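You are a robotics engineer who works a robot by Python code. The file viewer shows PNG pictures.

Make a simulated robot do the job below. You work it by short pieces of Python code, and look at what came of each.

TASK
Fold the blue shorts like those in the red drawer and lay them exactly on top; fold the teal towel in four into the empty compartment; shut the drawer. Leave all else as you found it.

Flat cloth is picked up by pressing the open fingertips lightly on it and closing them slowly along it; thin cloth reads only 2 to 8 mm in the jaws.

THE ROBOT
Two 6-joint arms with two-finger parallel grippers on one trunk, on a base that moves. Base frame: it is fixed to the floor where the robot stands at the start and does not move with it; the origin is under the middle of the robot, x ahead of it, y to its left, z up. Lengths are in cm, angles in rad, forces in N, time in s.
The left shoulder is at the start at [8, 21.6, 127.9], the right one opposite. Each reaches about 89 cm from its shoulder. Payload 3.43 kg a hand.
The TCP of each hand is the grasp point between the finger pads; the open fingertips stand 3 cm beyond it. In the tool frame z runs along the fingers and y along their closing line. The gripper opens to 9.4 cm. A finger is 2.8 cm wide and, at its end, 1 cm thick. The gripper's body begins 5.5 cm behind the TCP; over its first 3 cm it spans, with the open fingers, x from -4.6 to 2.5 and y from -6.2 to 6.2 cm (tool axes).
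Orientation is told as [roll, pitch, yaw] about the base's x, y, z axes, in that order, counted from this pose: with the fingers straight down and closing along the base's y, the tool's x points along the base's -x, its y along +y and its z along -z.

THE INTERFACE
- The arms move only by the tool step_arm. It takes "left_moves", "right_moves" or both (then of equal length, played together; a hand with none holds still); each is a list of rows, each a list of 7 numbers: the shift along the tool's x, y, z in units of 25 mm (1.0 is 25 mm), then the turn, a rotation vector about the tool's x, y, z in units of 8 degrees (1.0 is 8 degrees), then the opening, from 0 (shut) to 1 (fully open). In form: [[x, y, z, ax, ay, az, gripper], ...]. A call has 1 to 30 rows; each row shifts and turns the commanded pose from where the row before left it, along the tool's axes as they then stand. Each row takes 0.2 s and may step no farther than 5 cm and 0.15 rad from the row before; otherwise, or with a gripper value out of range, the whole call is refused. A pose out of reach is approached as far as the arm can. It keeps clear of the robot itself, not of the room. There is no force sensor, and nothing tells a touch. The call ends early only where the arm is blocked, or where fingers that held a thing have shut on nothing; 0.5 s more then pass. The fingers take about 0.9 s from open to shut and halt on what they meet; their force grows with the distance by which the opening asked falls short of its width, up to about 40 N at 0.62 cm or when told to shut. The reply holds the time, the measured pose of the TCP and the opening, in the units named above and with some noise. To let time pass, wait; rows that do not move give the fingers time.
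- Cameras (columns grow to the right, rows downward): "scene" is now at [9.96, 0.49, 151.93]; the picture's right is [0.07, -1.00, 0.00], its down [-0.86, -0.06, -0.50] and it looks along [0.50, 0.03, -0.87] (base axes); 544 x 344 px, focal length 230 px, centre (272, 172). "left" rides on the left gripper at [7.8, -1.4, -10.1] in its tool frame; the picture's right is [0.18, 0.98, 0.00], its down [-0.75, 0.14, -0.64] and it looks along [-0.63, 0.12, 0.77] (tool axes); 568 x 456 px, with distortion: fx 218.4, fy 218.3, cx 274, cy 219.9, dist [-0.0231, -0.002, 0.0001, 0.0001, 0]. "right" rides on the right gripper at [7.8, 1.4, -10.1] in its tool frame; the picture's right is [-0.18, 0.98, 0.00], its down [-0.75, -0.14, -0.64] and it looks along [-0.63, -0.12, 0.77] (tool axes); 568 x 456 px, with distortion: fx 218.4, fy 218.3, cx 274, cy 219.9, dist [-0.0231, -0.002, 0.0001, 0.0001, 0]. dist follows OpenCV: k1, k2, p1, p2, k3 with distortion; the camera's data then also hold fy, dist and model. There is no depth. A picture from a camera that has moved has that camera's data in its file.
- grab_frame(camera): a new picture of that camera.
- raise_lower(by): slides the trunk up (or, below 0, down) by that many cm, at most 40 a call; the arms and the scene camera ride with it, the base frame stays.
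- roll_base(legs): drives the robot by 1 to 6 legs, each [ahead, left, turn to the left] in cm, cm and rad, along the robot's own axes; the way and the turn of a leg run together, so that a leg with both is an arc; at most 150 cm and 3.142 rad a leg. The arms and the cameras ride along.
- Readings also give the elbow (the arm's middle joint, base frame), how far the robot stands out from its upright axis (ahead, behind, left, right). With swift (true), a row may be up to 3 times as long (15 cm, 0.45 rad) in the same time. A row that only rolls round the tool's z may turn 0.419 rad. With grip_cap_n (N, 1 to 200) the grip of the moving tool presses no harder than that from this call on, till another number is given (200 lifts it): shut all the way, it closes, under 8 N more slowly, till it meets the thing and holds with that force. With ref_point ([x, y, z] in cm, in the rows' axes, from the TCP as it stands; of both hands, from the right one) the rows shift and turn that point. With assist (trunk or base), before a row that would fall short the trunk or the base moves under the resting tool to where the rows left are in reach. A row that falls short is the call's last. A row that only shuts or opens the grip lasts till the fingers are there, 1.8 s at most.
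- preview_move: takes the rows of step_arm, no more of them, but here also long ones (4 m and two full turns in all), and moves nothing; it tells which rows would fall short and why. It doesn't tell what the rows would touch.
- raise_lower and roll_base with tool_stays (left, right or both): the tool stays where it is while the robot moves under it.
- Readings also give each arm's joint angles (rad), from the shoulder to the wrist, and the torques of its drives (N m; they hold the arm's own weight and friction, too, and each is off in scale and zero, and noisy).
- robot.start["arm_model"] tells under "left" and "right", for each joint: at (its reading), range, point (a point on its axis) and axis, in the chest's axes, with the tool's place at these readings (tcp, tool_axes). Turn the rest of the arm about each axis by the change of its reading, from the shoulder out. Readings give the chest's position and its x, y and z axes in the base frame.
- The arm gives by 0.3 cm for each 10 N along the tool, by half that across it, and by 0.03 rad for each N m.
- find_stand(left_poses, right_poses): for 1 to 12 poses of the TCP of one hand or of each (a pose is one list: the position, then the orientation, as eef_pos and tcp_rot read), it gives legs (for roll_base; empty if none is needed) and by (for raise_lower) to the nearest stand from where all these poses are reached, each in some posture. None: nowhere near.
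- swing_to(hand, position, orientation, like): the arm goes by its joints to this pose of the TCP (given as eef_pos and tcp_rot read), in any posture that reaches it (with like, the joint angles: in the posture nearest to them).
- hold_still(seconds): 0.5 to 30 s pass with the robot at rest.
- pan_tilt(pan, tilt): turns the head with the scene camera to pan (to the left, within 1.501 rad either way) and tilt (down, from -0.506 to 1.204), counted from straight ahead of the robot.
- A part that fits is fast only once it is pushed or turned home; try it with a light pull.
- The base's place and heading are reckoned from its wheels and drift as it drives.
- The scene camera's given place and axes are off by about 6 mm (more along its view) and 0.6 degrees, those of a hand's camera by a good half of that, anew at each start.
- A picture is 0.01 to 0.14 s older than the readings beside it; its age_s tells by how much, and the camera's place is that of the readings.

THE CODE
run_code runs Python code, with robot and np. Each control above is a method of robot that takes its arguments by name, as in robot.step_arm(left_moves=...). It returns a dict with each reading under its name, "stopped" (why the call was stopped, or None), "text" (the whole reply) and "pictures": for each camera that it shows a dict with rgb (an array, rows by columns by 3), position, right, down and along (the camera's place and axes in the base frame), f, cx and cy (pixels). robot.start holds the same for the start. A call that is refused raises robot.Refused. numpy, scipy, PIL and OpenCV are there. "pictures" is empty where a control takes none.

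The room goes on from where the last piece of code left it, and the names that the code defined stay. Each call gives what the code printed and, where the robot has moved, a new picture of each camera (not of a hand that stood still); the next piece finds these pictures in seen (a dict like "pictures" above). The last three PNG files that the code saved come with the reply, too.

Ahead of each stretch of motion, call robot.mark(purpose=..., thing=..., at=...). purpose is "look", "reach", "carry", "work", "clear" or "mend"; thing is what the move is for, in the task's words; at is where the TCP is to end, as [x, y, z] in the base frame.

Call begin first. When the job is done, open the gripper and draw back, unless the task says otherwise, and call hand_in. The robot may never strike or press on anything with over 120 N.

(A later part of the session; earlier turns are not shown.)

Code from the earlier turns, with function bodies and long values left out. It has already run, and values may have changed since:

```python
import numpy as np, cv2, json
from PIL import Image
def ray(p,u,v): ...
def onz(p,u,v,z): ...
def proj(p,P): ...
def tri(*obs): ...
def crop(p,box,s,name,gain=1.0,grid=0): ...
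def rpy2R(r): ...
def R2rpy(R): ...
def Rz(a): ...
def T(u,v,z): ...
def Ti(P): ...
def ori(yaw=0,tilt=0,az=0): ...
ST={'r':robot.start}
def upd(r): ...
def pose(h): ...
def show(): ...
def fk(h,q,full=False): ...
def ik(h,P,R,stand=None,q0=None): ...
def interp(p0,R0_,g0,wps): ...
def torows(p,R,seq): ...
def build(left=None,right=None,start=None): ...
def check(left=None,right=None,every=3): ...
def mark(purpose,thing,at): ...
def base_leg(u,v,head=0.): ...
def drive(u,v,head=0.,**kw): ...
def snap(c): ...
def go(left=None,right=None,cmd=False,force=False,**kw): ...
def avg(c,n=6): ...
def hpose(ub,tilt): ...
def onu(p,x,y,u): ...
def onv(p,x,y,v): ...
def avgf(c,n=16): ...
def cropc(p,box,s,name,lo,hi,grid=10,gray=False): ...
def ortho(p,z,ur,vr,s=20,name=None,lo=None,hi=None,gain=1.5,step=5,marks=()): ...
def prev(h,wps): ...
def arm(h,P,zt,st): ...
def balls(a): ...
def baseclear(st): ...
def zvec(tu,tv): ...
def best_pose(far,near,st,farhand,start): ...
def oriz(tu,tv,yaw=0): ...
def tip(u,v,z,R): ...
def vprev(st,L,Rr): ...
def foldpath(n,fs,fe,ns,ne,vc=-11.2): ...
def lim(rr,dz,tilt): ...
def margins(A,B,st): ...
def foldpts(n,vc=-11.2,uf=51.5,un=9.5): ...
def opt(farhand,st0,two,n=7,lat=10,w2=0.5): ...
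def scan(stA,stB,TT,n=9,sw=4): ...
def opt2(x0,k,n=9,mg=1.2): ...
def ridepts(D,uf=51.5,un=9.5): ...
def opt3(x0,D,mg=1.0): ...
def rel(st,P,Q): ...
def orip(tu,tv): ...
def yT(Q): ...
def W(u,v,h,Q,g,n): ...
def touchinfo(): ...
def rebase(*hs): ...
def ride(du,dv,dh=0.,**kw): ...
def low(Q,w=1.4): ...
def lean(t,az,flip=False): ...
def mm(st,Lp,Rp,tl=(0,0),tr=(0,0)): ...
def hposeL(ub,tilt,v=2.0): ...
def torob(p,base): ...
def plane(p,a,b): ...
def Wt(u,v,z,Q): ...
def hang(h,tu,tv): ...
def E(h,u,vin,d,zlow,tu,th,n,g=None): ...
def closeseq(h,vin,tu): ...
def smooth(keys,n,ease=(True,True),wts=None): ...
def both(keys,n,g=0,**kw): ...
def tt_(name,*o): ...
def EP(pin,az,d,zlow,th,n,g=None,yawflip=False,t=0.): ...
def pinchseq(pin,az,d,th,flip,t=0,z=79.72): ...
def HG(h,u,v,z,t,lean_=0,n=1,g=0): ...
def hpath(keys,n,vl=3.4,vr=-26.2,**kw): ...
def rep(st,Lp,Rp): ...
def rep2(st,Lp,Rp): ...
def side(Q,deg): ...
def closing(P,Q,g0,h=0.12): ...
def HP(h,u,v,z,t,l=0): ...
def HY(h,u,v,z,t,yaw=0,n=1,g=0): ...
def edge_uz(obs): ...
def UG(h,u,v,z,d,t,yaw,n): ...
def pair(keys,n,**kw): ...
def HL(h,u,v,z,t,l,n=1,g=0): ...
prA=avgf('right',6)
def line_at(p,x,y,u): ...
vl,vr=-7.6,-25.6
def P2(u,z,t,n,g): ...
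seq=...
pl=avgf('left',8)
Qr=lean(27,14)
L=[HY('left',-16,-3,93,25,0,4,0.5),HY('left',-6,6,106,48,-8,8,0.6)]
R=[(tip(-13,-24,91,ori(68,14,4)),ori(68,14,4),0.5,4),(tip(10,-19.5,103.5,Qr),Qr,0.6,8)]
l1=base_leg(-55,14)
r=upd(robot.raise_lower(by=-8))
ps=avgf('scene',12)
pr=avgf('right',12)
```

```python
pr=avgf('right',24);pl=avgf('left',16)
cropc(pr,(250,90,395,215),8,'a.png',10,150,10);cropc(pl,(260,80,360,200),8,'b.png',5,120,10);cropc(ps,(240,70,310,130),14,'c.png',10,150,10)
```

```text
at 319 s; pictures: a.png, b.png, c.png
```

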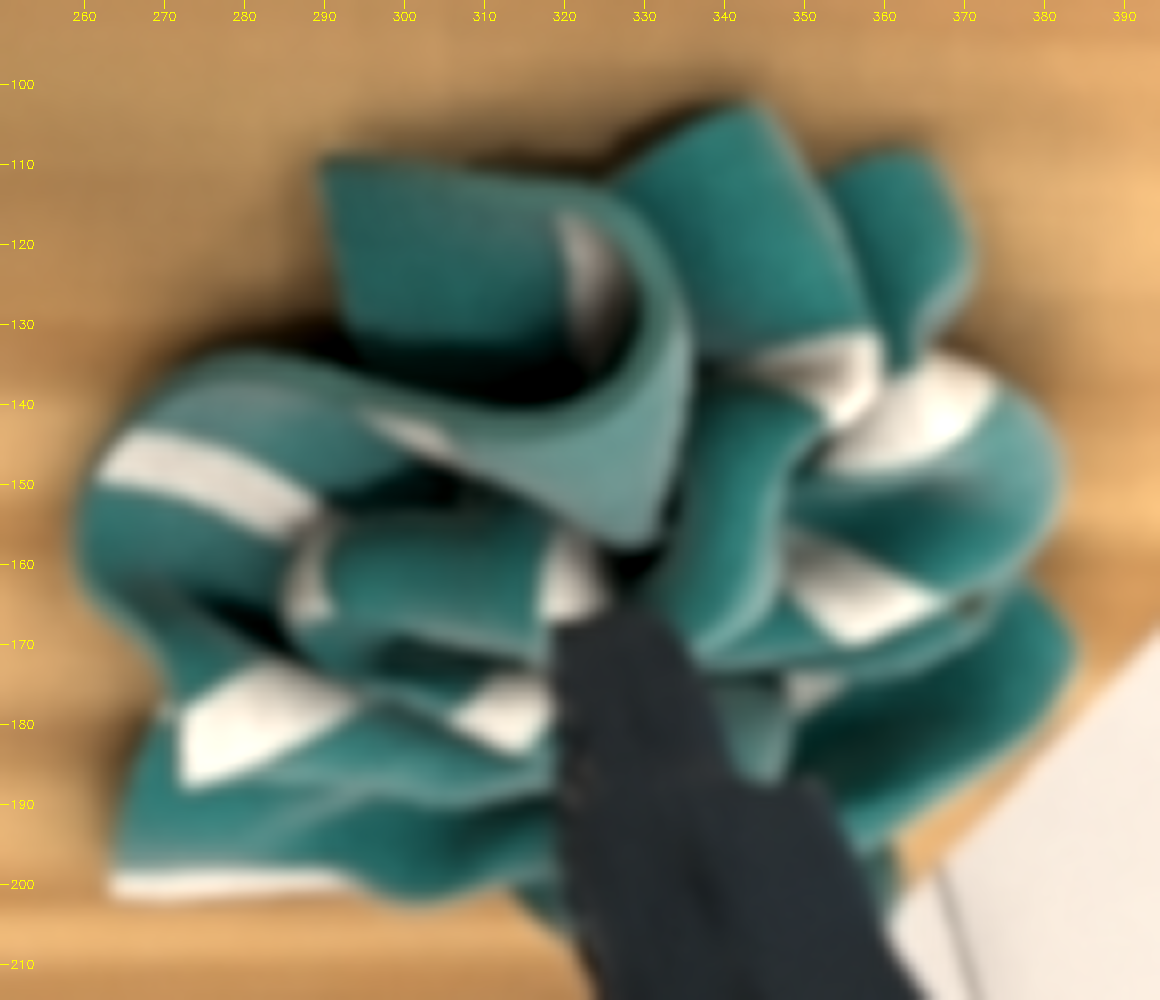

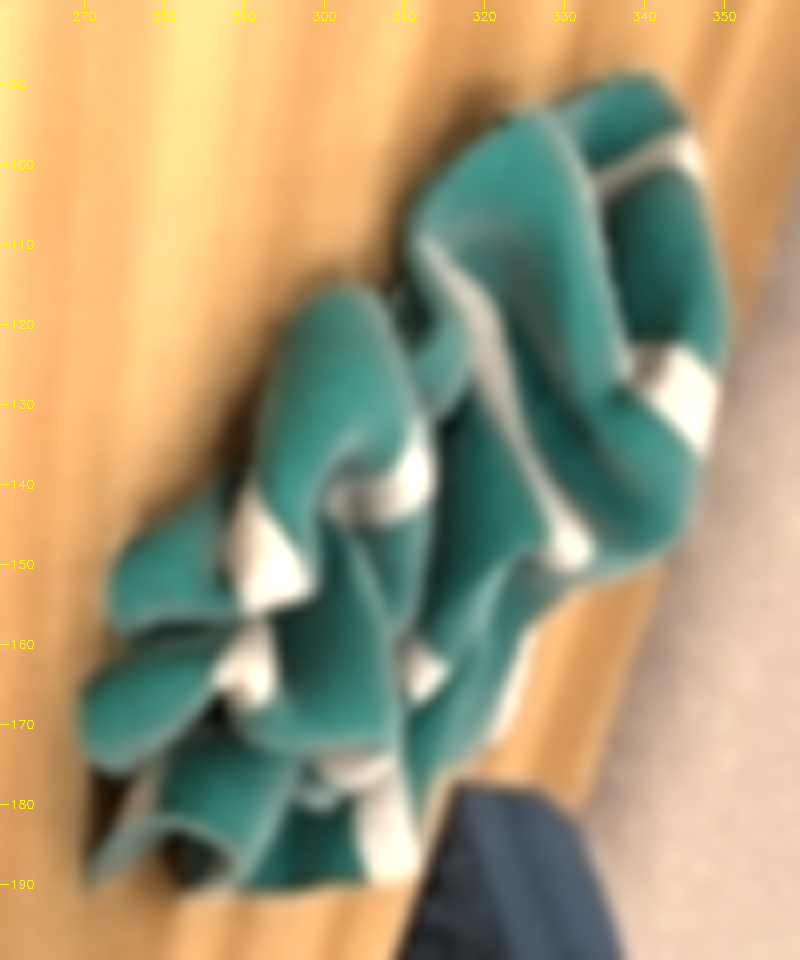

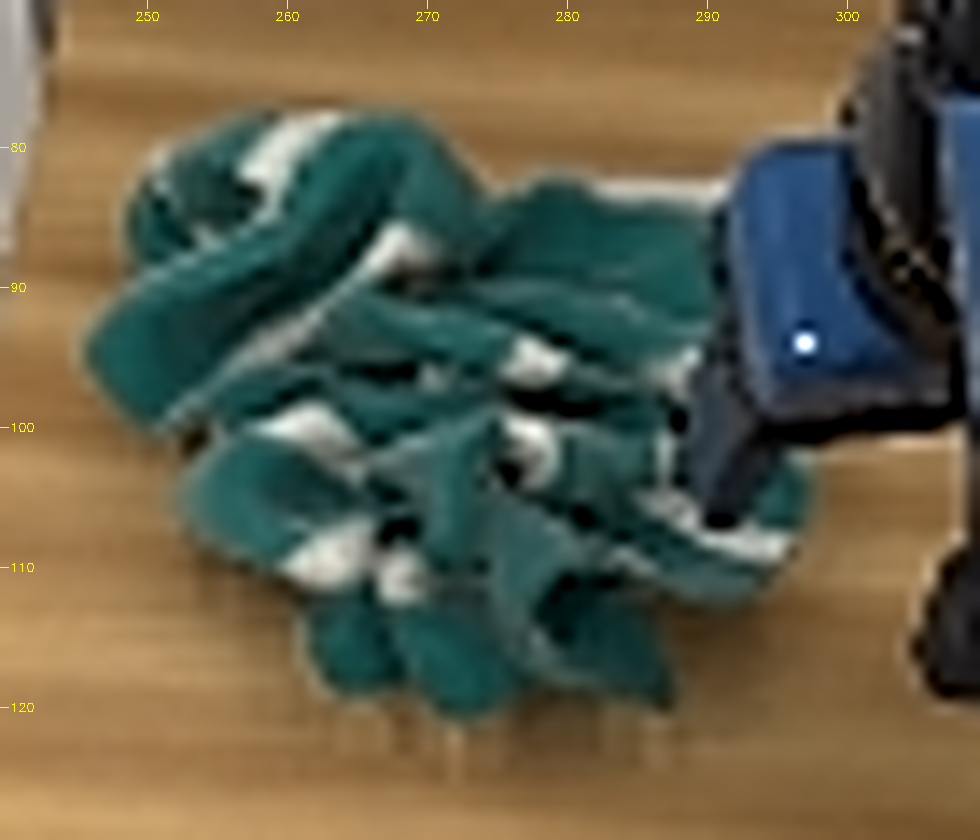

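```python
tt_('B',(pr,289.5,109),(ps,287.6,120.2),(pl,270.5,190.5))
tt_('B hands',(pr,289.5,109),(pl,270.5,190.5))
tt_('stripe at edge',(pr,319,114),(pl,275,183))
tt_('loop tip',(pr,329,157),(ps,274.8,105),(pl,297,174))
tt_('loop inner top',(pr,315,141),(ps,281,110.5),(pl,289,187))
tt_('A',(pr,263,202),(prA,0,0)) if False else None
print([Ti(onz(pr,294,131,z)).round(1) for z in (80.5,81.5,82.5)])
print('table edge',Ti(onz(pl,107,97,80)),Ti(onz(pl,160,228,80)),Ti(onz(pl,368,63,80)))
```

```text
B [24.67 21.3  80.63] [0.22, 0.39, 0.61]
B hands [24.56 21.22 80.48] [0.41, 0.41]
stripe at edge [23.91 24.51 82.04] [0.41, 0.41]
loop tip [28.15 26.67 85.  ] [0.4, 0.62, 0.95]
loop inner top [25.79 24.16 84.74] [0.21, 0.42, 0.6]
[array([28.6, 22.5, 80.5]), array([27.7, 22.2, 81.5]), array([26.7, 22. , 82.5])]
table edge [-0.48 44.72 80.  ] [-0.47 26.63 80.  ] [56.28 43.85 80.  ]
at 319 s; pictures: none, as the robot has not moved
```

```python
Qb=lean(42,14);gb=0.45;PB=(26.3,22.75)
mark('reach','teal towel',tip(*PB,81,Qb))
w=W(*PB,0.35,Qb,gb,1)
R=[(w[0]-7*Qb[:,2]+[0,0,0.5],Qb,gb,5),(w[0]-2*Qb[:,2],Qb,gb,3),(w[0],Qb,gb,2)]
go(right=R,cmd=True);touchinfo()
pr=avgf('right',8);cropc(pr,(170,60,400,260),4.5,'a.png',10,150,10)
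```

```text
t 322.1 stopped None base [-7.84, 12.25, 0.208] baseT [-50.79  22.3  128.1 ] out [79.0, 40.0, 38.0, 35.0]
  left T [ 0.82 43.55 99.97] z [ 0.74 -0.1  -0.67] y [ 0.66 -0.09  0.74] w 5.6 elb [-37.81  44.22  92.1 ] q [0.052, 0.04, 0.0, 2.391, 0.145, -1.6, -1.698] tq [0.1, 7.83, -0.14, 5.99, 0.06, 1.04, 0.0]
  right T [24.55 22.38 83.49] z [ 0.65  0.16 -0.75] y [-0.24  0.97 -0.  ] w 4.23 elb [-18.87   8.87 101.7 ] q [-0.321, 0.66, 0.0, 0.935, -0.072, -0.867, 0.106] tq [-0.15, 21.49, 0.06, 7.63, -0.03, 0.72, -0.01]
    left lag [ 0.    0.02 -0.07] tip z 97.97 tq 7.83 5.99 1.04
    right lag [ 0.2   0.12 -0.03] tip z 80.32 tq 21.49 7.63 0.72
at 322 s; pictures: scene, right, a.png
```

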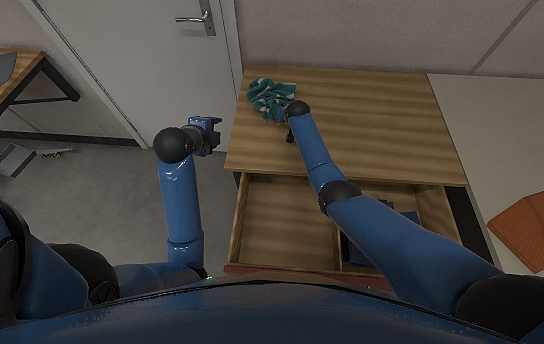

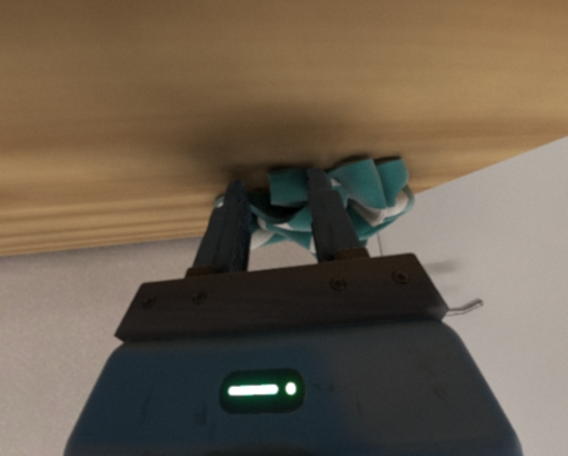

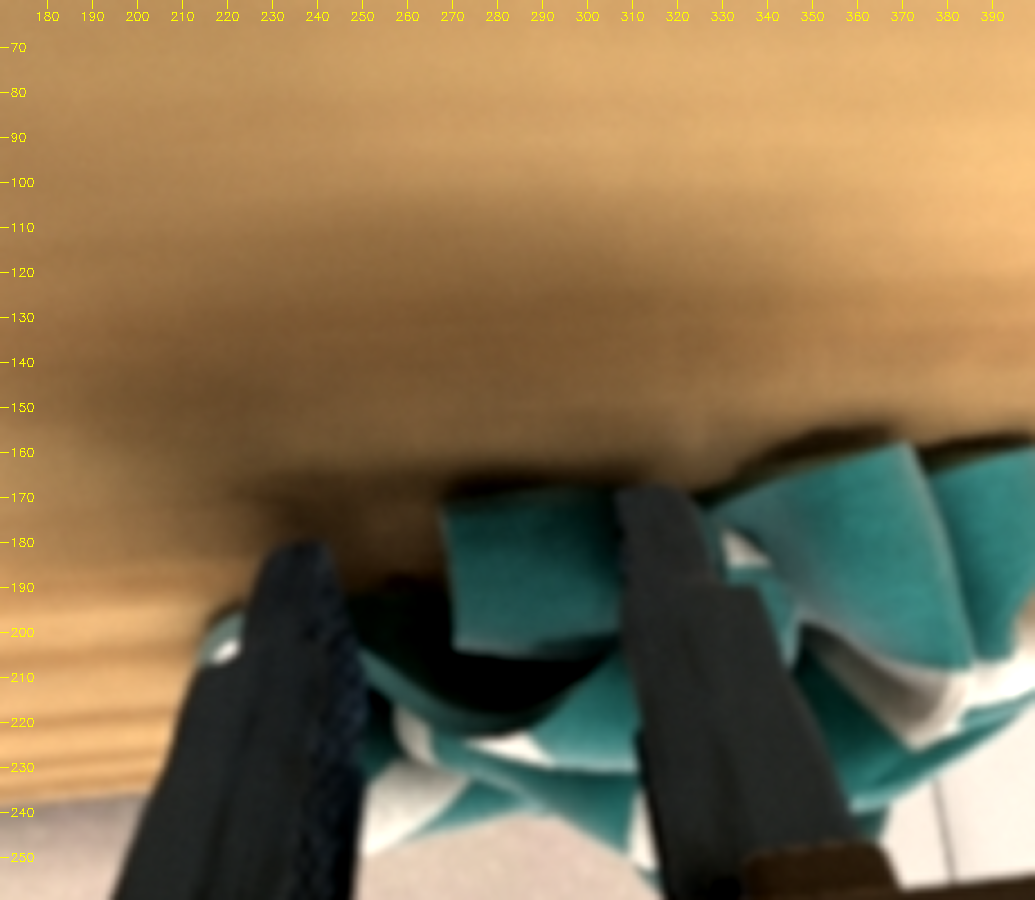

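```python
print('B',[Ti(onz(pr,268,172,z)).round(2) for z in (80.2,80.5,81)])
print('edge at finger',[Ti(onz(pr,305,168,z)).round(2) for z in (80.2,80.5,81)])
P,Q=pose('right')
for sy in (1,-1):
    for sx in (1,-1):
        c=P+3*Q[:,2]+sy*2.11*Q[:,1]+sx*1.4*Q[:,0];print(sy,sx,Ti(c).round(2),proj(pr,c).round(0))
pl2=avgf('left',12);ps2=avgf('scene',12)
cropc(pl2,(250,130,330,220),10,'b.png',5,120,10)
print('crest',[onu(pr,271,204,u).round(1) for u in (27,28,29)])
```

```text
B [array([26.62, 22.48, 80.2 ]), array([25.85, 22.38, 80.5 ]), array([24.57, 22.22, 81.  ])]
edge at finger [array([26.39, 25.11, 80.2 ]), array([25.63, 24.87, 80.5 ]), array([24.37, 24.48, 81.  ])]
1 1 [24.97 24.66 80.32] [[304. 162.]]
1 -1 [26.99 25.17 82.18] [[308. 197.]]
-1 1 [25.99 20.56 80.32] [[240. 172.]]
-1 -1 [28.02 21.08 82.19] [[251. 206.]]
crest [array([27. , 22.5, 82.4]), array([28. , 22.6, 82.2]), array([29. , 22.7, 82. ])]
at 322 s; pictures: b.png
```

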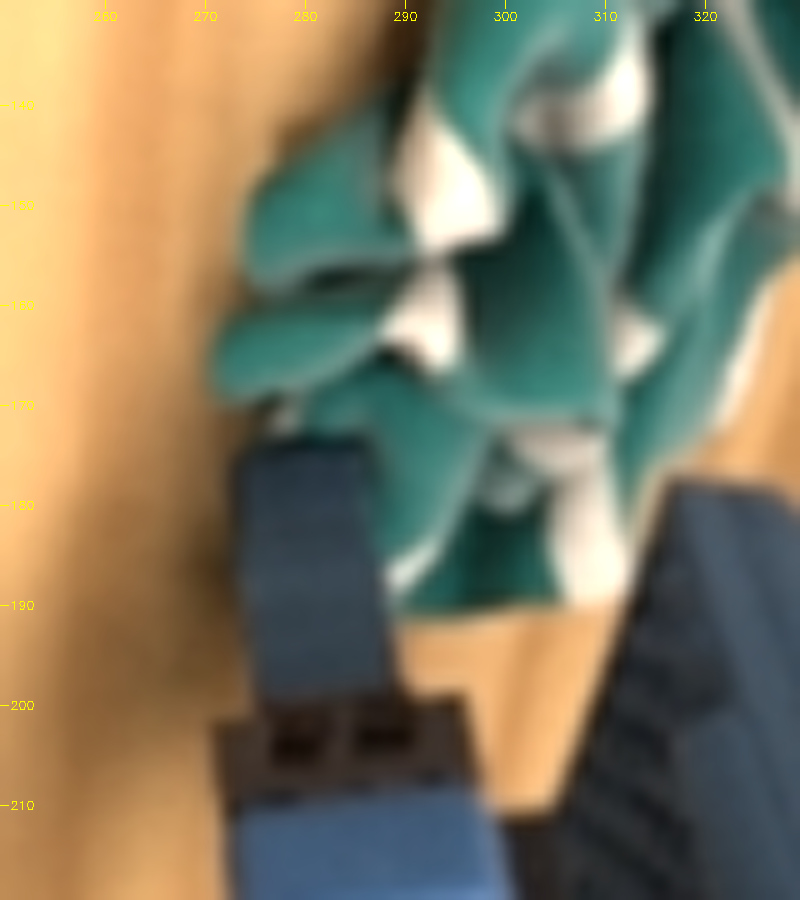

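```python
mark('mend','teal towel',tip(28.2,23.7,81,Qb))
Qb=lean(39,14);PB=(28.1,23.75);gb=0.47
go(right=[W(26.0,22.8,2.2,Qb,gb,2),W(27.9,23.7,3.0,Qb,gb,2),W(*PB,1.2,Qb,gb,2),W(*PB,0.1,Qb,gb,2)],cmd=True);touchinfo()
pr=avgf('right',8);cropc(pr,(170,100,400,260),4.5,'a.png',10,150,10)
```

```text
off right [0.17 0.09 0.35]
t 324.3 stopped None base [-7.84, 12.25, 0.208] baseT [-50.88  22.27 128.1 ] out [81.0, 40.0, 38.0, 35.0]
  left T [  0.76  43.53 100.  ] z [ 0.74 -0.1  -0.67] y [ 0.66 -0.09  0.74] w 5.6 elb [-37.81  44.22  92.1 ] q [0.052, 0.04, 0.0, 2.389, 0.145, -1.599, -1.698] tq [0.33, 8.15, -0.28, 6.13, 0.07, 1.04, 0.02]
  right T [26.44 23.39 83.66] z [ 0.61  0.16 -0.78] y [-0.24  0.97  0.01] w 4.42 elb [-15.78   9.96 105.3 ] q [-0.325, 0.792, 0.0, 0.712, -0.066, -0.824, 0.113] tq [-0.41, 18.54, 0.3, 4.97, 0.06, -0.05, -0.11]
    left lag [-0.06  0.   -0.04] tip z 98.00 tq 8.15 6.13 1.04
    right lag [0.17 0.09 0.35] tip z 80.45 tq 18.54 4.97 -0.05
at 324 s; pictures: scene, right, a.png
```

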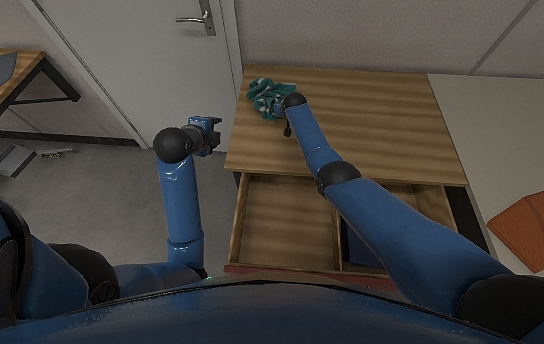

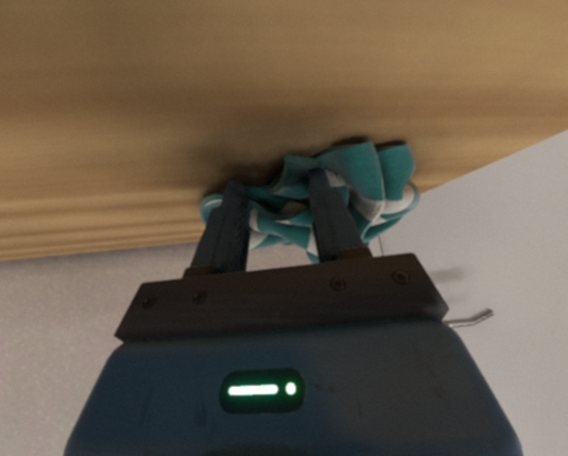

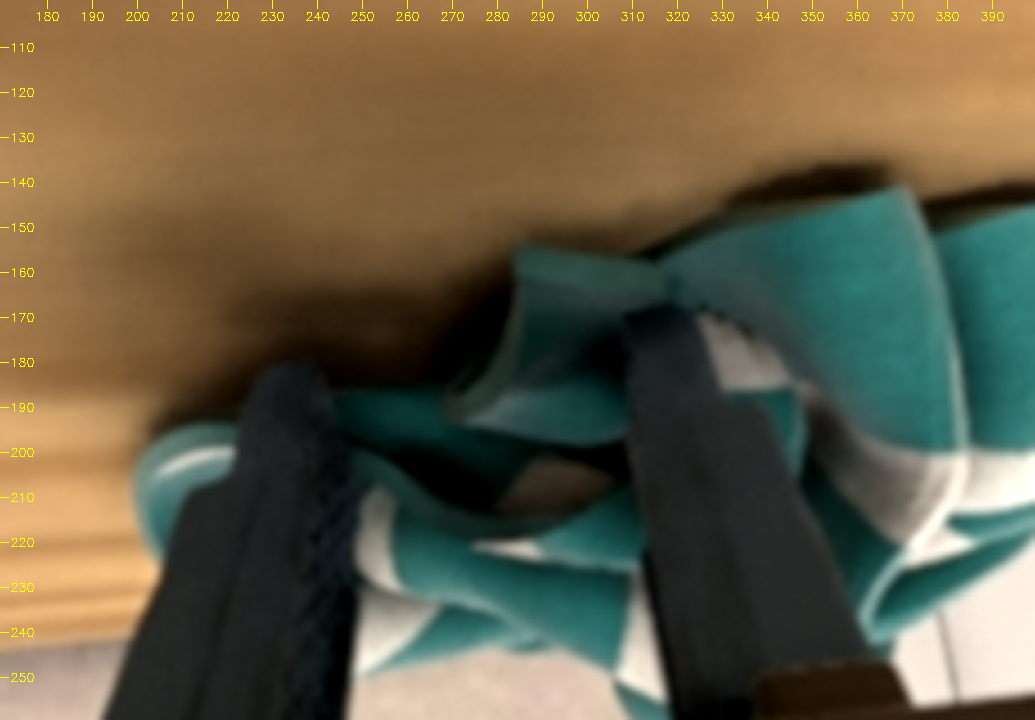

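```python
mark('reach','teal towel',tip(28,23.7,81,Qb))
go(right=[W(*PB,0.18,Qb,gb-0.05,1),W(27.95,24.0,0.15,Qb,gb*0.45,3),W(27.8,24.3,0.15,Qb,0,4),W(27.8,24.3,0.3,Qb,0,2)],cmd=True);touchinfo()
pr=avgf('right',8);cropc(pr,(170,100,400,260),4.5,'a.png',10,150,10)
```

```text
off right [0.24 0.1  0.21]
t 328.5 stopped None base [-7.84, 12.25, 0.208] baseT [-50.86  22.3  128.1 ] out [80.0, 40.0, 38.0, 35.0]
  left T [  0.77  43.55 100.  ] z [ 0.74 -0.1  -0.67] y [ 0.66 -0.09  0.74] w 5.6 elb [-37.81  44.22  92.  ] q [0.052, 0.04, 0.0, 2.391, 0.145, -1.6, -1.698] tq [0.54, 7.97, -0.45, 6.19, 0.05, 0.97, 0.04]
  right T [26.21 23.95 83.72] z [ 0.62  0.15 -0.77] y [-0.24  0.97 -0.  ] w 0.25 elb [-16.02  10.31 105.2 ] q [-0.337, 0.789, 0.0, 0.723, -0.089, -0.831, 0.138] tq [0.16, 20.42, 0.04, 5.48, 0.07, 0.13, -0.05]
    left lag [-0.05  0.02 -0.04] tip z 98.00 tq 7.97 6.19 0.97
    right lag [0.24 0.1  0.21] tip z 80.51 tq 20.42 5.48 0.13
at 328 s; pictures: scene, right, a.png
```

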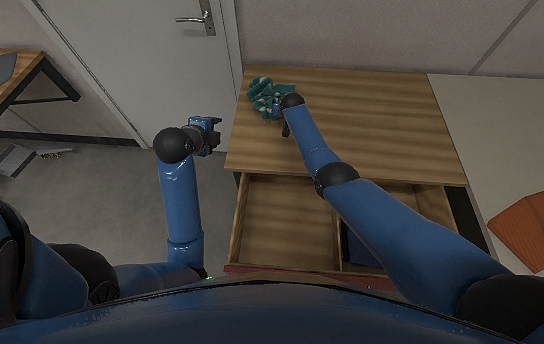

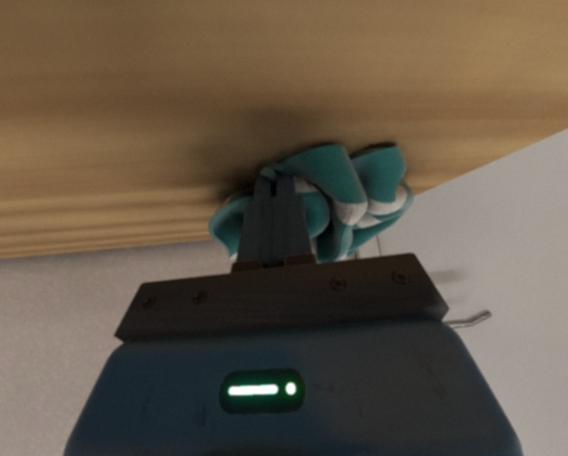

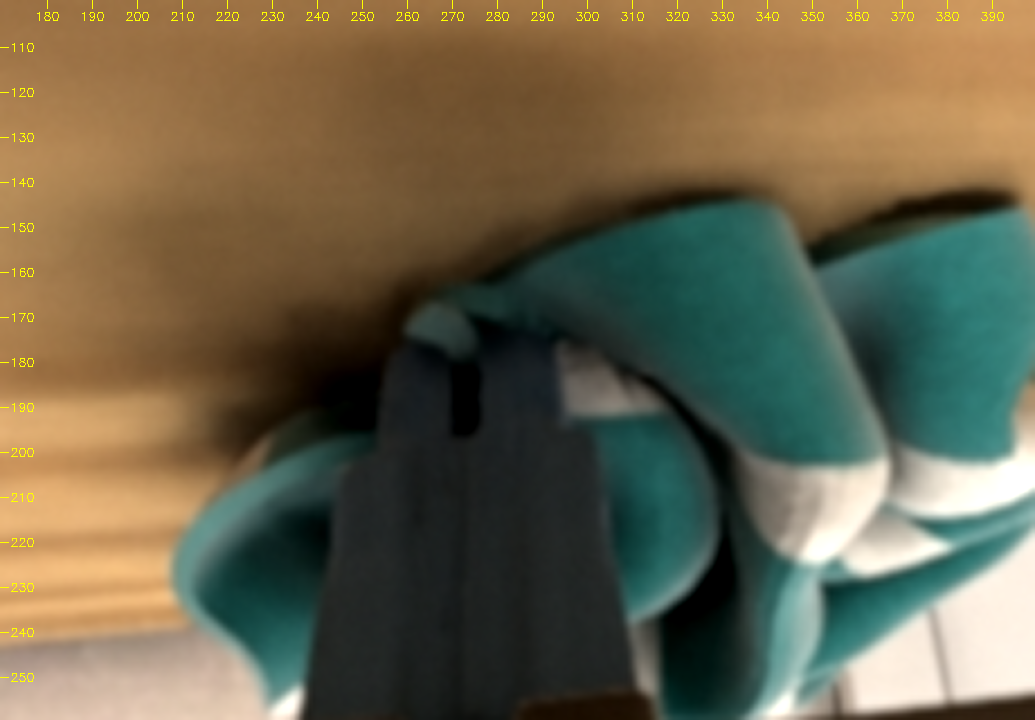

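```python
mark('carry','teal towel',T(20,17,112))
def RP(u,v,z,t,az,n,g=0): Q=lean(t,az);return (tip(u,v,z,Q),Q,g,n)
go(right=[RP(26.5,23.5,84,39,14,2),RP(23.5,21,95,43,14,5),RP(22,18,110,52,14,6)],cmd=True)
ps=avgf('scene',8);cropc(ps,(220,20,350,150),7,'a.png',10,170,10)
```

```text
t 331.5 stopped None base [-7.84, 12.25, 0.208] baseT [-50.78  22.28 128.1 ] out [74.0, 40.0, 38.0, 35.0]
  left T [ 0.82 43.55 99.97] z [ 0.74 -0.1  -0.67] y [ 0.66 -0.09  0.74] w 5.6 elb [-37.81  44.22  92.  ] q [0.054, 0.04, 0.0, 2.391, 0.145, -1.6, -1.698] tq [0.31, 8.51, -0.39, 6.43, 0.07, 1.01, 0.01]
  right T [ 19.88  17.59 111.87] z [ 0.76  0.19 -0.62] y [-0.25  0.97 -0.  ] w 0.25 elb [-17.93   7.55 102.3 ] q [-0.262, 0.682, 0.0, 1.775, -0.017, -1.553, 0.009] tq [-0.14, 20.38, 0.0, 6.03, -0.08, 1.12, 0.02]
at 332 s; pictures: scene, right, a.png
```

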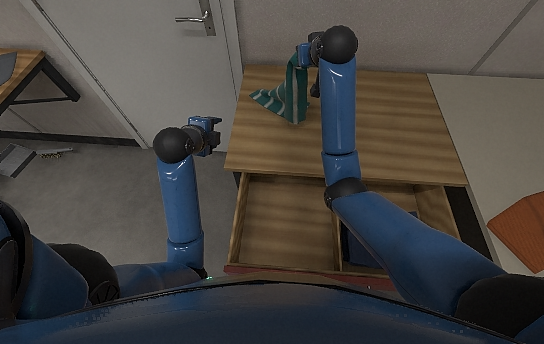

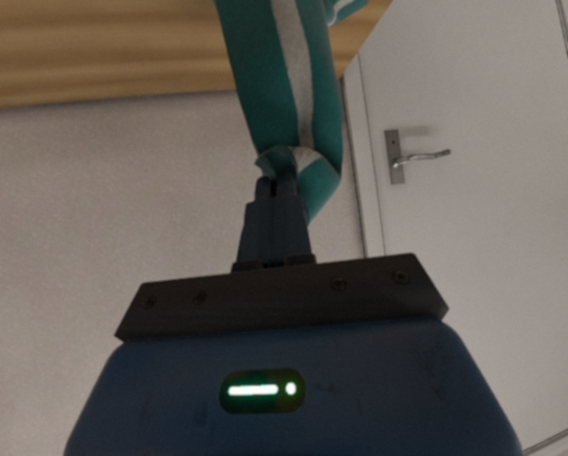

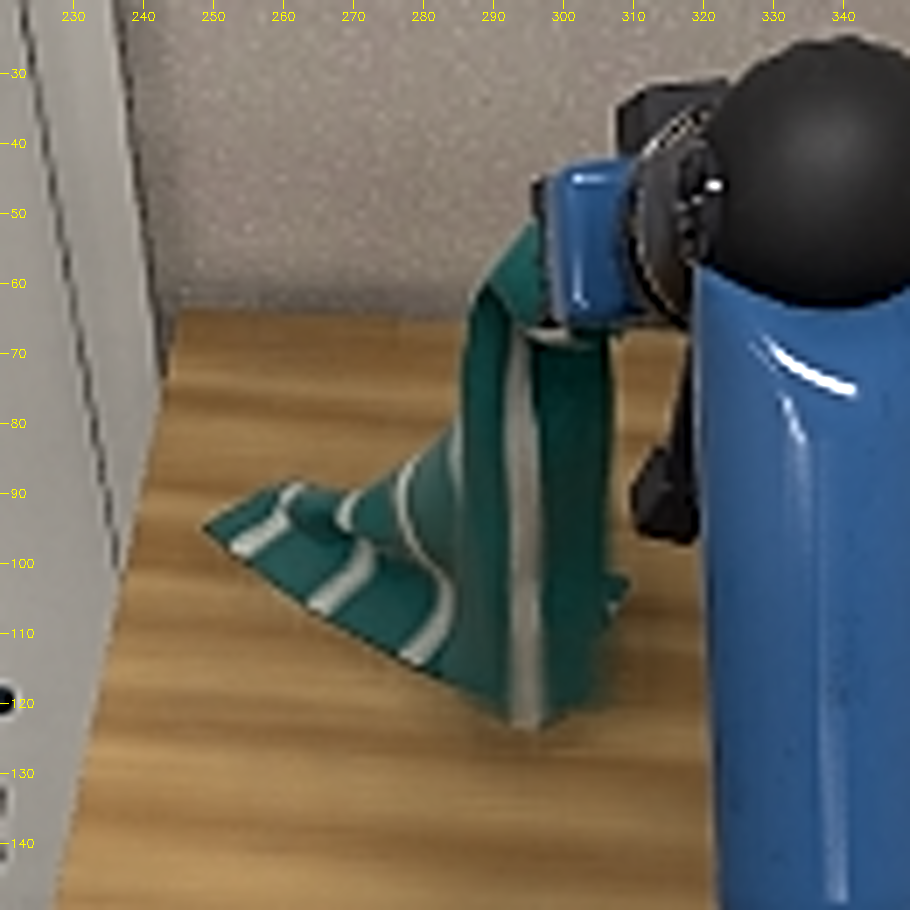

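```python
ps=avgf('scene',16);pl=avgf('left',16);pr=avgf('right',8)
Image.fromarray(pl['rgb']).save('c.png')
cropc(ps,(240,60,330,135),12,'a.png',10,170,10);cropc(pl,(250,100,440,280),5,'b.png',5,130,10)
```

```text
at 336 s; pictures: c.png, a.png, b.png
```

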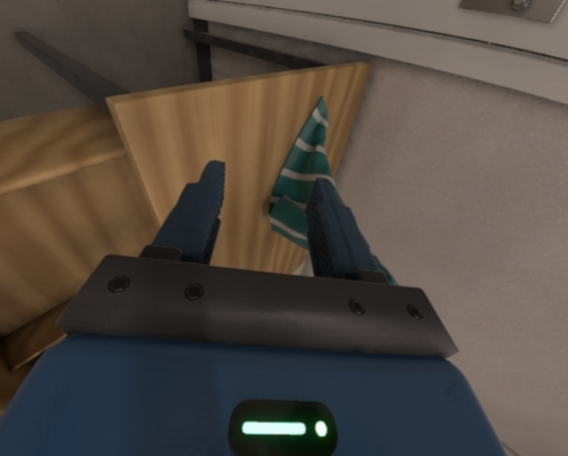

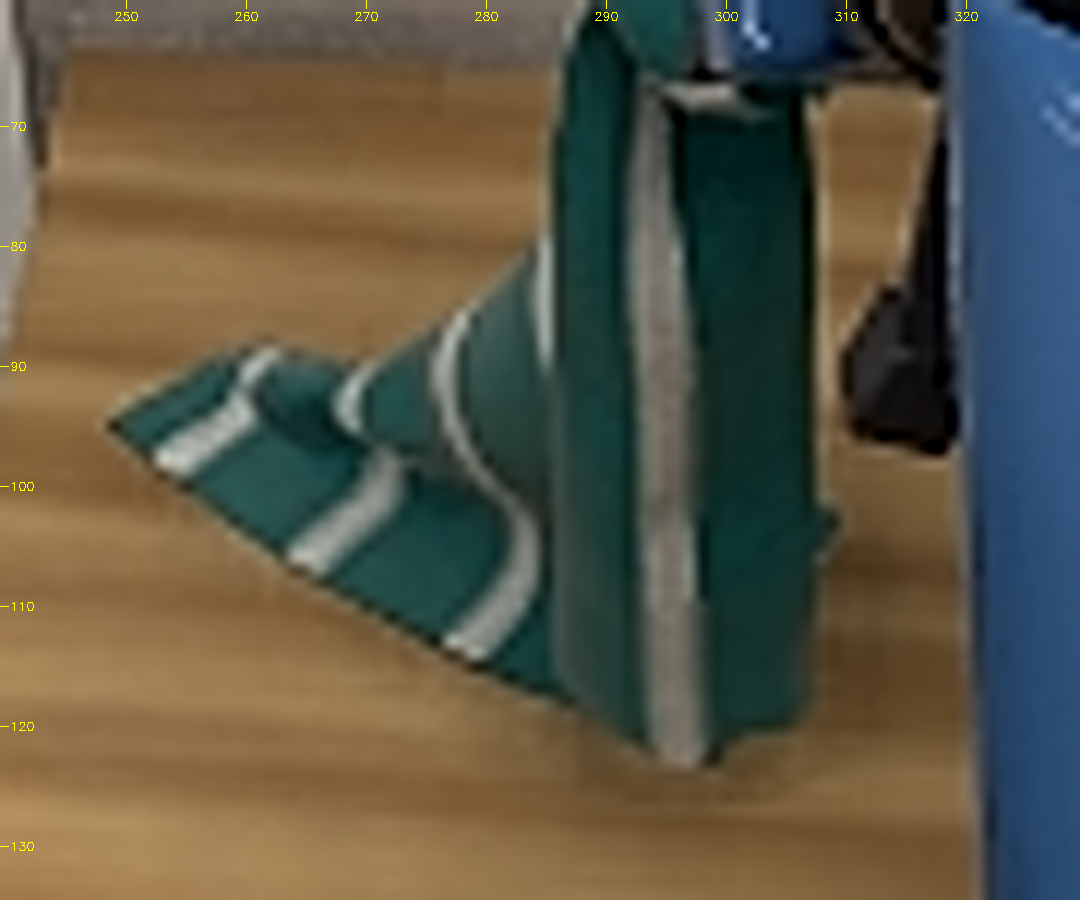

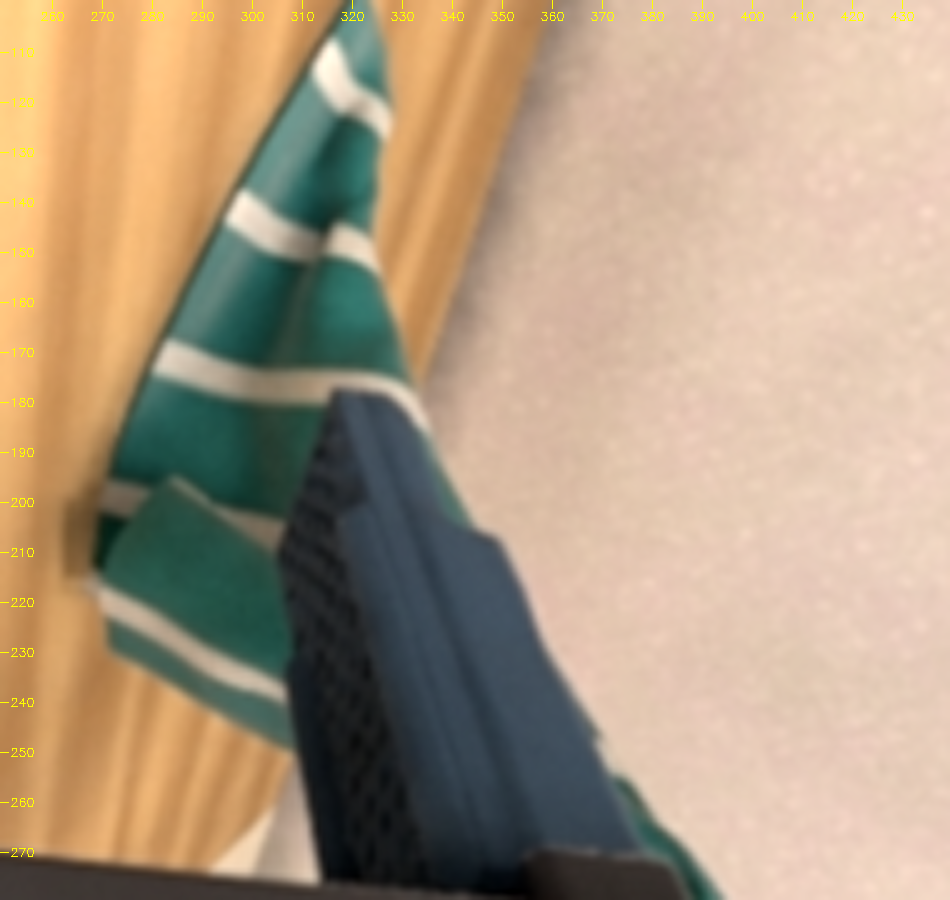

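```python
tt_('P1',(pl,284,195),(ps,286,116))
for y in (105,110,113,118): tt_('P1 %d'%y,(pl,284,195),(ps,285.6,y))
tt_('P2',(pl,268,217),(ps,296,123.5))
tt_('P3',(pl,271,229),(ps,306,119.5))
tt_('D',(pl,322,96),(ps,248.5,95))
tt_('s1',(pl,314,111),(ps,253.5,98.5));tt_('s2',(pl,297,141),(ps,264.5,106.5));tt_('s3',(pl,282,171),(ps,278.5,114))
print('s4',Ti(onz(pl,270,199,80.4)).round(1),'end',Ti(onz(pl,268.5,211,80.4)).round(1),'bump',[Ti(onz(ps,309,103,z)).round(1) for z in (80.4,85,90)])
cropc(pr,(200,0,400,240),4,'a.png',5,140,10)
```

```text
P1 [24.28 22.23 84.02] [0.05, 0.05]
P1 105 [26.06 22.27 85.26] [2.05, 2.05]
P1 110 [25.26 22.3  84.69] [1.11, 1.11]
P1 113 [24.71 22.33 84.4 ] [0.54, 0.54]
P1 118 [23.72 22.42 83.99] [0.41, 0.41]
P2 [20.23 18.12 83.96] [0.32, 0.32]
P3 [21.12 14.36 85.  ] [0.69, 0.69]
D [38.56 39.18 80.16] [0.5, 0.5]
s1 [36.18 36.66 80.46] [0.51, 0.51]
s2 [31.42 31.41 80.74] [0.51, 0.51]
s3 [27.77 25.25 80.57] [0.47, 0.47]
s4 [24.1 18.8 80.4] end [24.  15.  80.4] bump [array([36. , 12.5, 80.4]), array([31.1, 13.2, 85. ]), array([25.7, 13.9, 90. ])]
at 336 s; pictures: a.png
```

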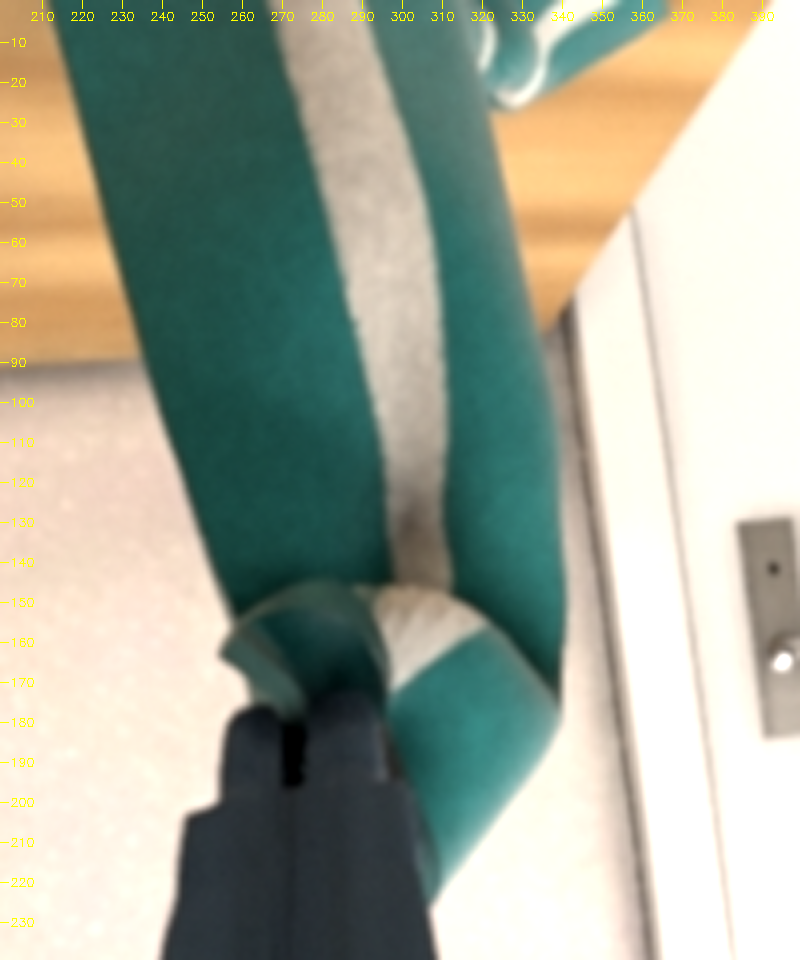

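```python
import time
mark('carry','teal towel',T(21,9,134))
r=upd(robot.raise_lower(by=7));upd(robot.grab_frame(camera='scene'));rebase('left','right')
Qm=ori(50,57,8)
R=[(tip(22,14,125,Qm),Qm,0,6),HY('right',22,9,133,62,0,7)]
L=[HY('left',5,43,107,52,-14,6,0.6),HY('left',7,40,108,60,-24,7,0.6)]
check(L,R,4)
go(L,R,cmd=True)
ps=avgf('scene',8);cropc(ps,(230,0,370,150),6,'a.png',10,170,10)
```

```text
left rows 13 max step 0.46 max turn 0.032
   3 [  2.06  43.56 108.2 ] err 0.00 q [ 0.09  0.07  2.37  0.24 -1.58 -1.77] elb [-36.6   44.53  99.27] wr [-13.45  46.85 121.19]
   7 [  3.25  42.85 109.03] err 0.00 q [ 0.12  0.09  2.34  0.34 -1.53 -1.84] elb [-36.03  44.76  99.38] wr [-12.66  47.71 121.  ]
   11 [  4.35  41.42 109.41] err 0.00 q [ 0.13  0.09  2.3   0.45 -1.44 -1.93] elb [-36.04  44.84  99.38] wr [-11.84  48.17 120.01]
   12 [  4.63  41.06 109.5 ] err 0.00 q [ 0.13  0.09  2.28  0.48 -1.42 -1.95] elb [-36.    44.86  99.39] wr [-11.59  48.28 119.75]
right rows 13 max step 1.47 max turn 0.113
   3 [ 19.64  14.97 124.01] err 0.00 q [-0.24  0.74  1.84 -0.07 -1.63 -0.45] elb [-16.32   7.36 110.88] wr [  3.11  12.22 135.81]
   7 [ 19.46  12.32 128.86] err 0.00 q [-0.21  0.81  1.88 -0.11 -1.68 -0.92] elb [-14.59   7.02 112.81] wr [  2.19  10.75 139.77]
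   11 [ 19.37   9.66 133.3 ] err 0.00 q [-0.19  0.88  1.9  -0.16 -1.72 -1.39] elb [-12.99   6.59 114.86] wr [  1.45   9.42 143.24]
   12 [ 19.35   9.   134.41] err 0.00 q [-0.18  0.89  1.91 -0.17 -1.72 -1.51] elb [-12.63   6.4  115.34] wr [  1.25   9.   144.03]
every row is in reach
t 342.0 stopped None base [-7.84, 12.25, 0.208] baseT [-50.78  22.29 135.11] out [73.0, 40.0, 38.0, 35.0]
  left T [  4.64  41.16 109.61] z [ 0.79 -0.35 -0.5 ] y [ 0.46 -0.2   0.87] w 5.6 elb [-35.83  44.92  99.4 ] q [0.136, 0.096, 0.0, 2.288, 0.485, -1.429, -1.948] tq [0.27, 9.28, -0.16, 6.36, 0.27, 1.14, -0.03]
  right T [ 19.24   8.94 134.42] z [ 0.88 -0.   -0.47] y [-0.47  0.01 -0.88] w 0.25 elb [-12.64   6.44 115.3 ] q [-0.18, 0.894, 0.0, 1.913, -0.168, -1.726, -1.499] tq [0.04, 21.85, 0.23, 4.46, -0.07, 1.23, -0.08]
at 342 s; pictures: scene, right, left, a.png
```

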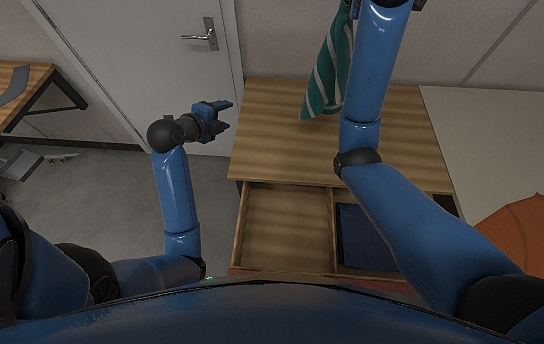

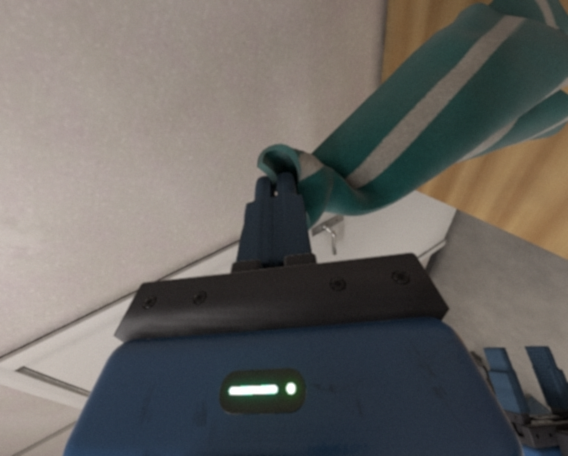

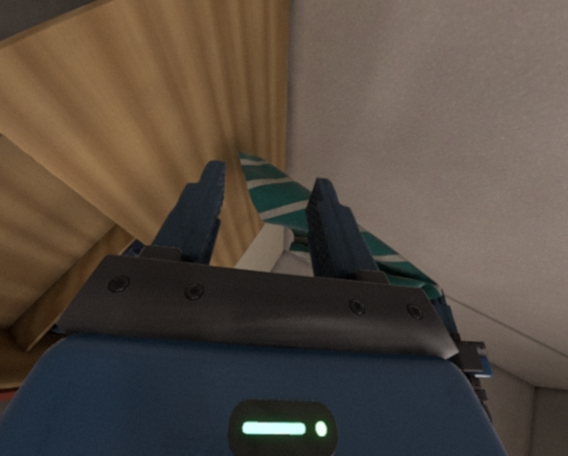

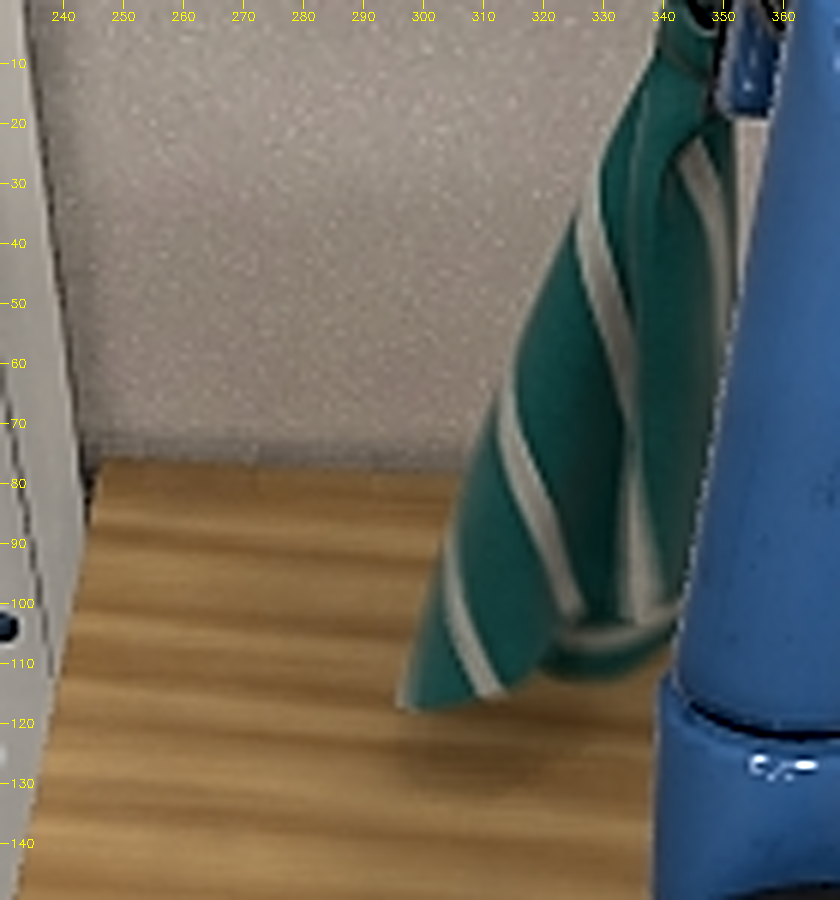

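```python
ps=avgf('scene',16);pl=avgf('left',16);pr=avgf('right',16)
cropc(pr,(240,0,568,240),3.5,'a.png',5,140,20);cropc(pl,(225,135,465,330),5,'b.png',5,120,10)
tt_('low left',(pl,239,152),(ps,296,117))
for z in (100,104,108): print('C?',z,Ti(onz(pr,466,8,z)).round(1),proj(pl,onz(pr,466,8,z)).round(0),proj(ps,onz(pr,466,8,z)).round(0))
```

```text
low left [26.25 18.01 87.4 ] [0.87, 0.87]
C? 100 [ 30.4   2.  100. ] [[298. 202.]] [[342.  90.]]
C? 104 [ 28.2   1.9 104. ] [[307. 215.]] [[346.  85.]]
C? 108 [ 26.    1.8 108. ] [[317. 228.]] [[350.  79.]]
at 346 s; pictures: a.png, b.png
```

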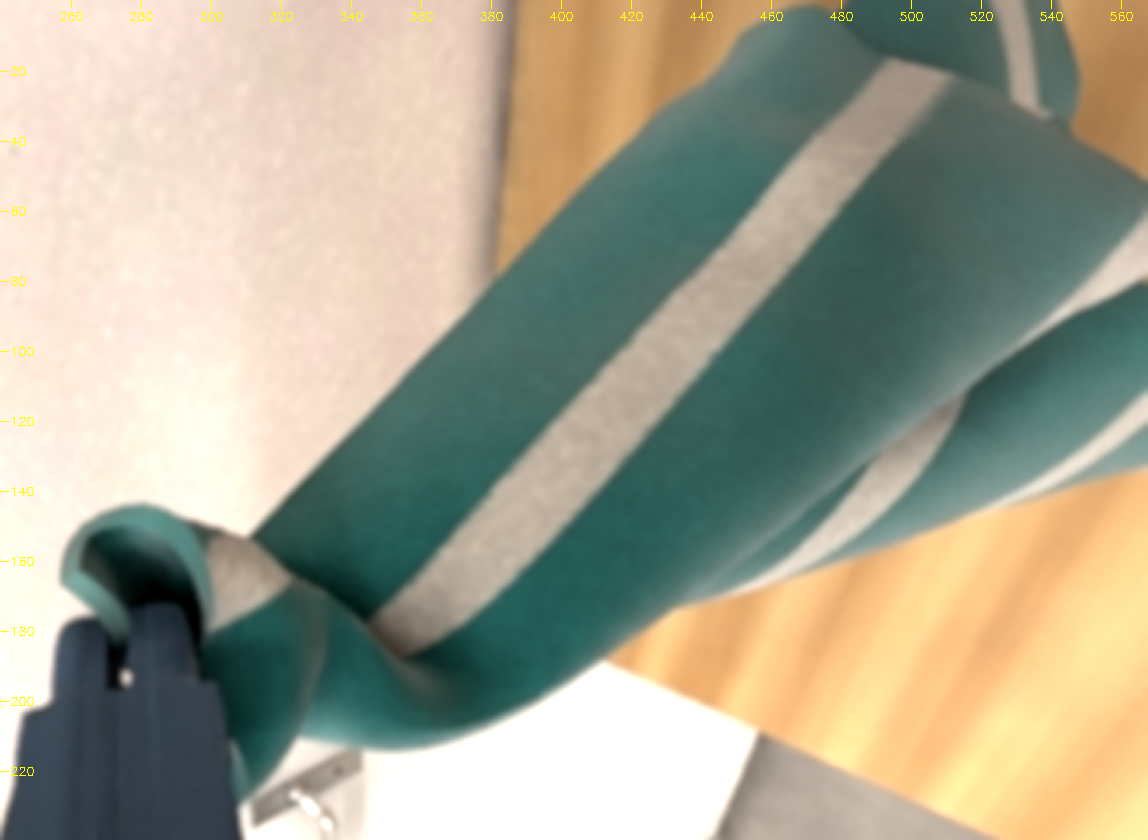

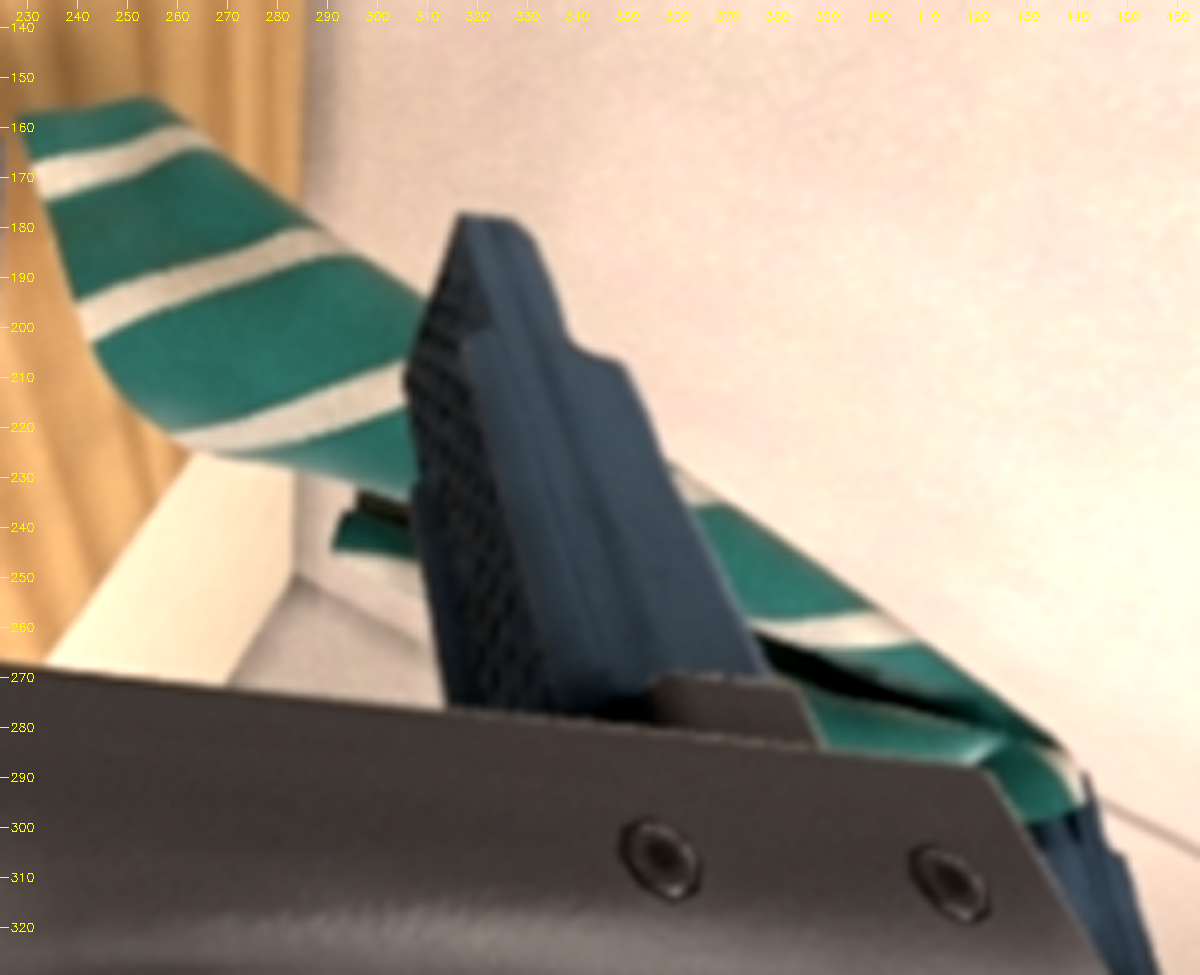

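```python
robot.hold_still(seconds=4)
ps=avgf('scene',4);pl=avgf('left',4);pr=avgf('right',4)
cropc(pr,(240,0,568,240),3.5,'a.png',5,140,20);cropc(pl,(205,115,465,330),4.5,'b.png',5,120,10);cropc(ps,(260,0,370,140),7,'c.png',10,170,10)
```

```text
at 351 s; pictures: scene, a.png, b.png, c.png
```

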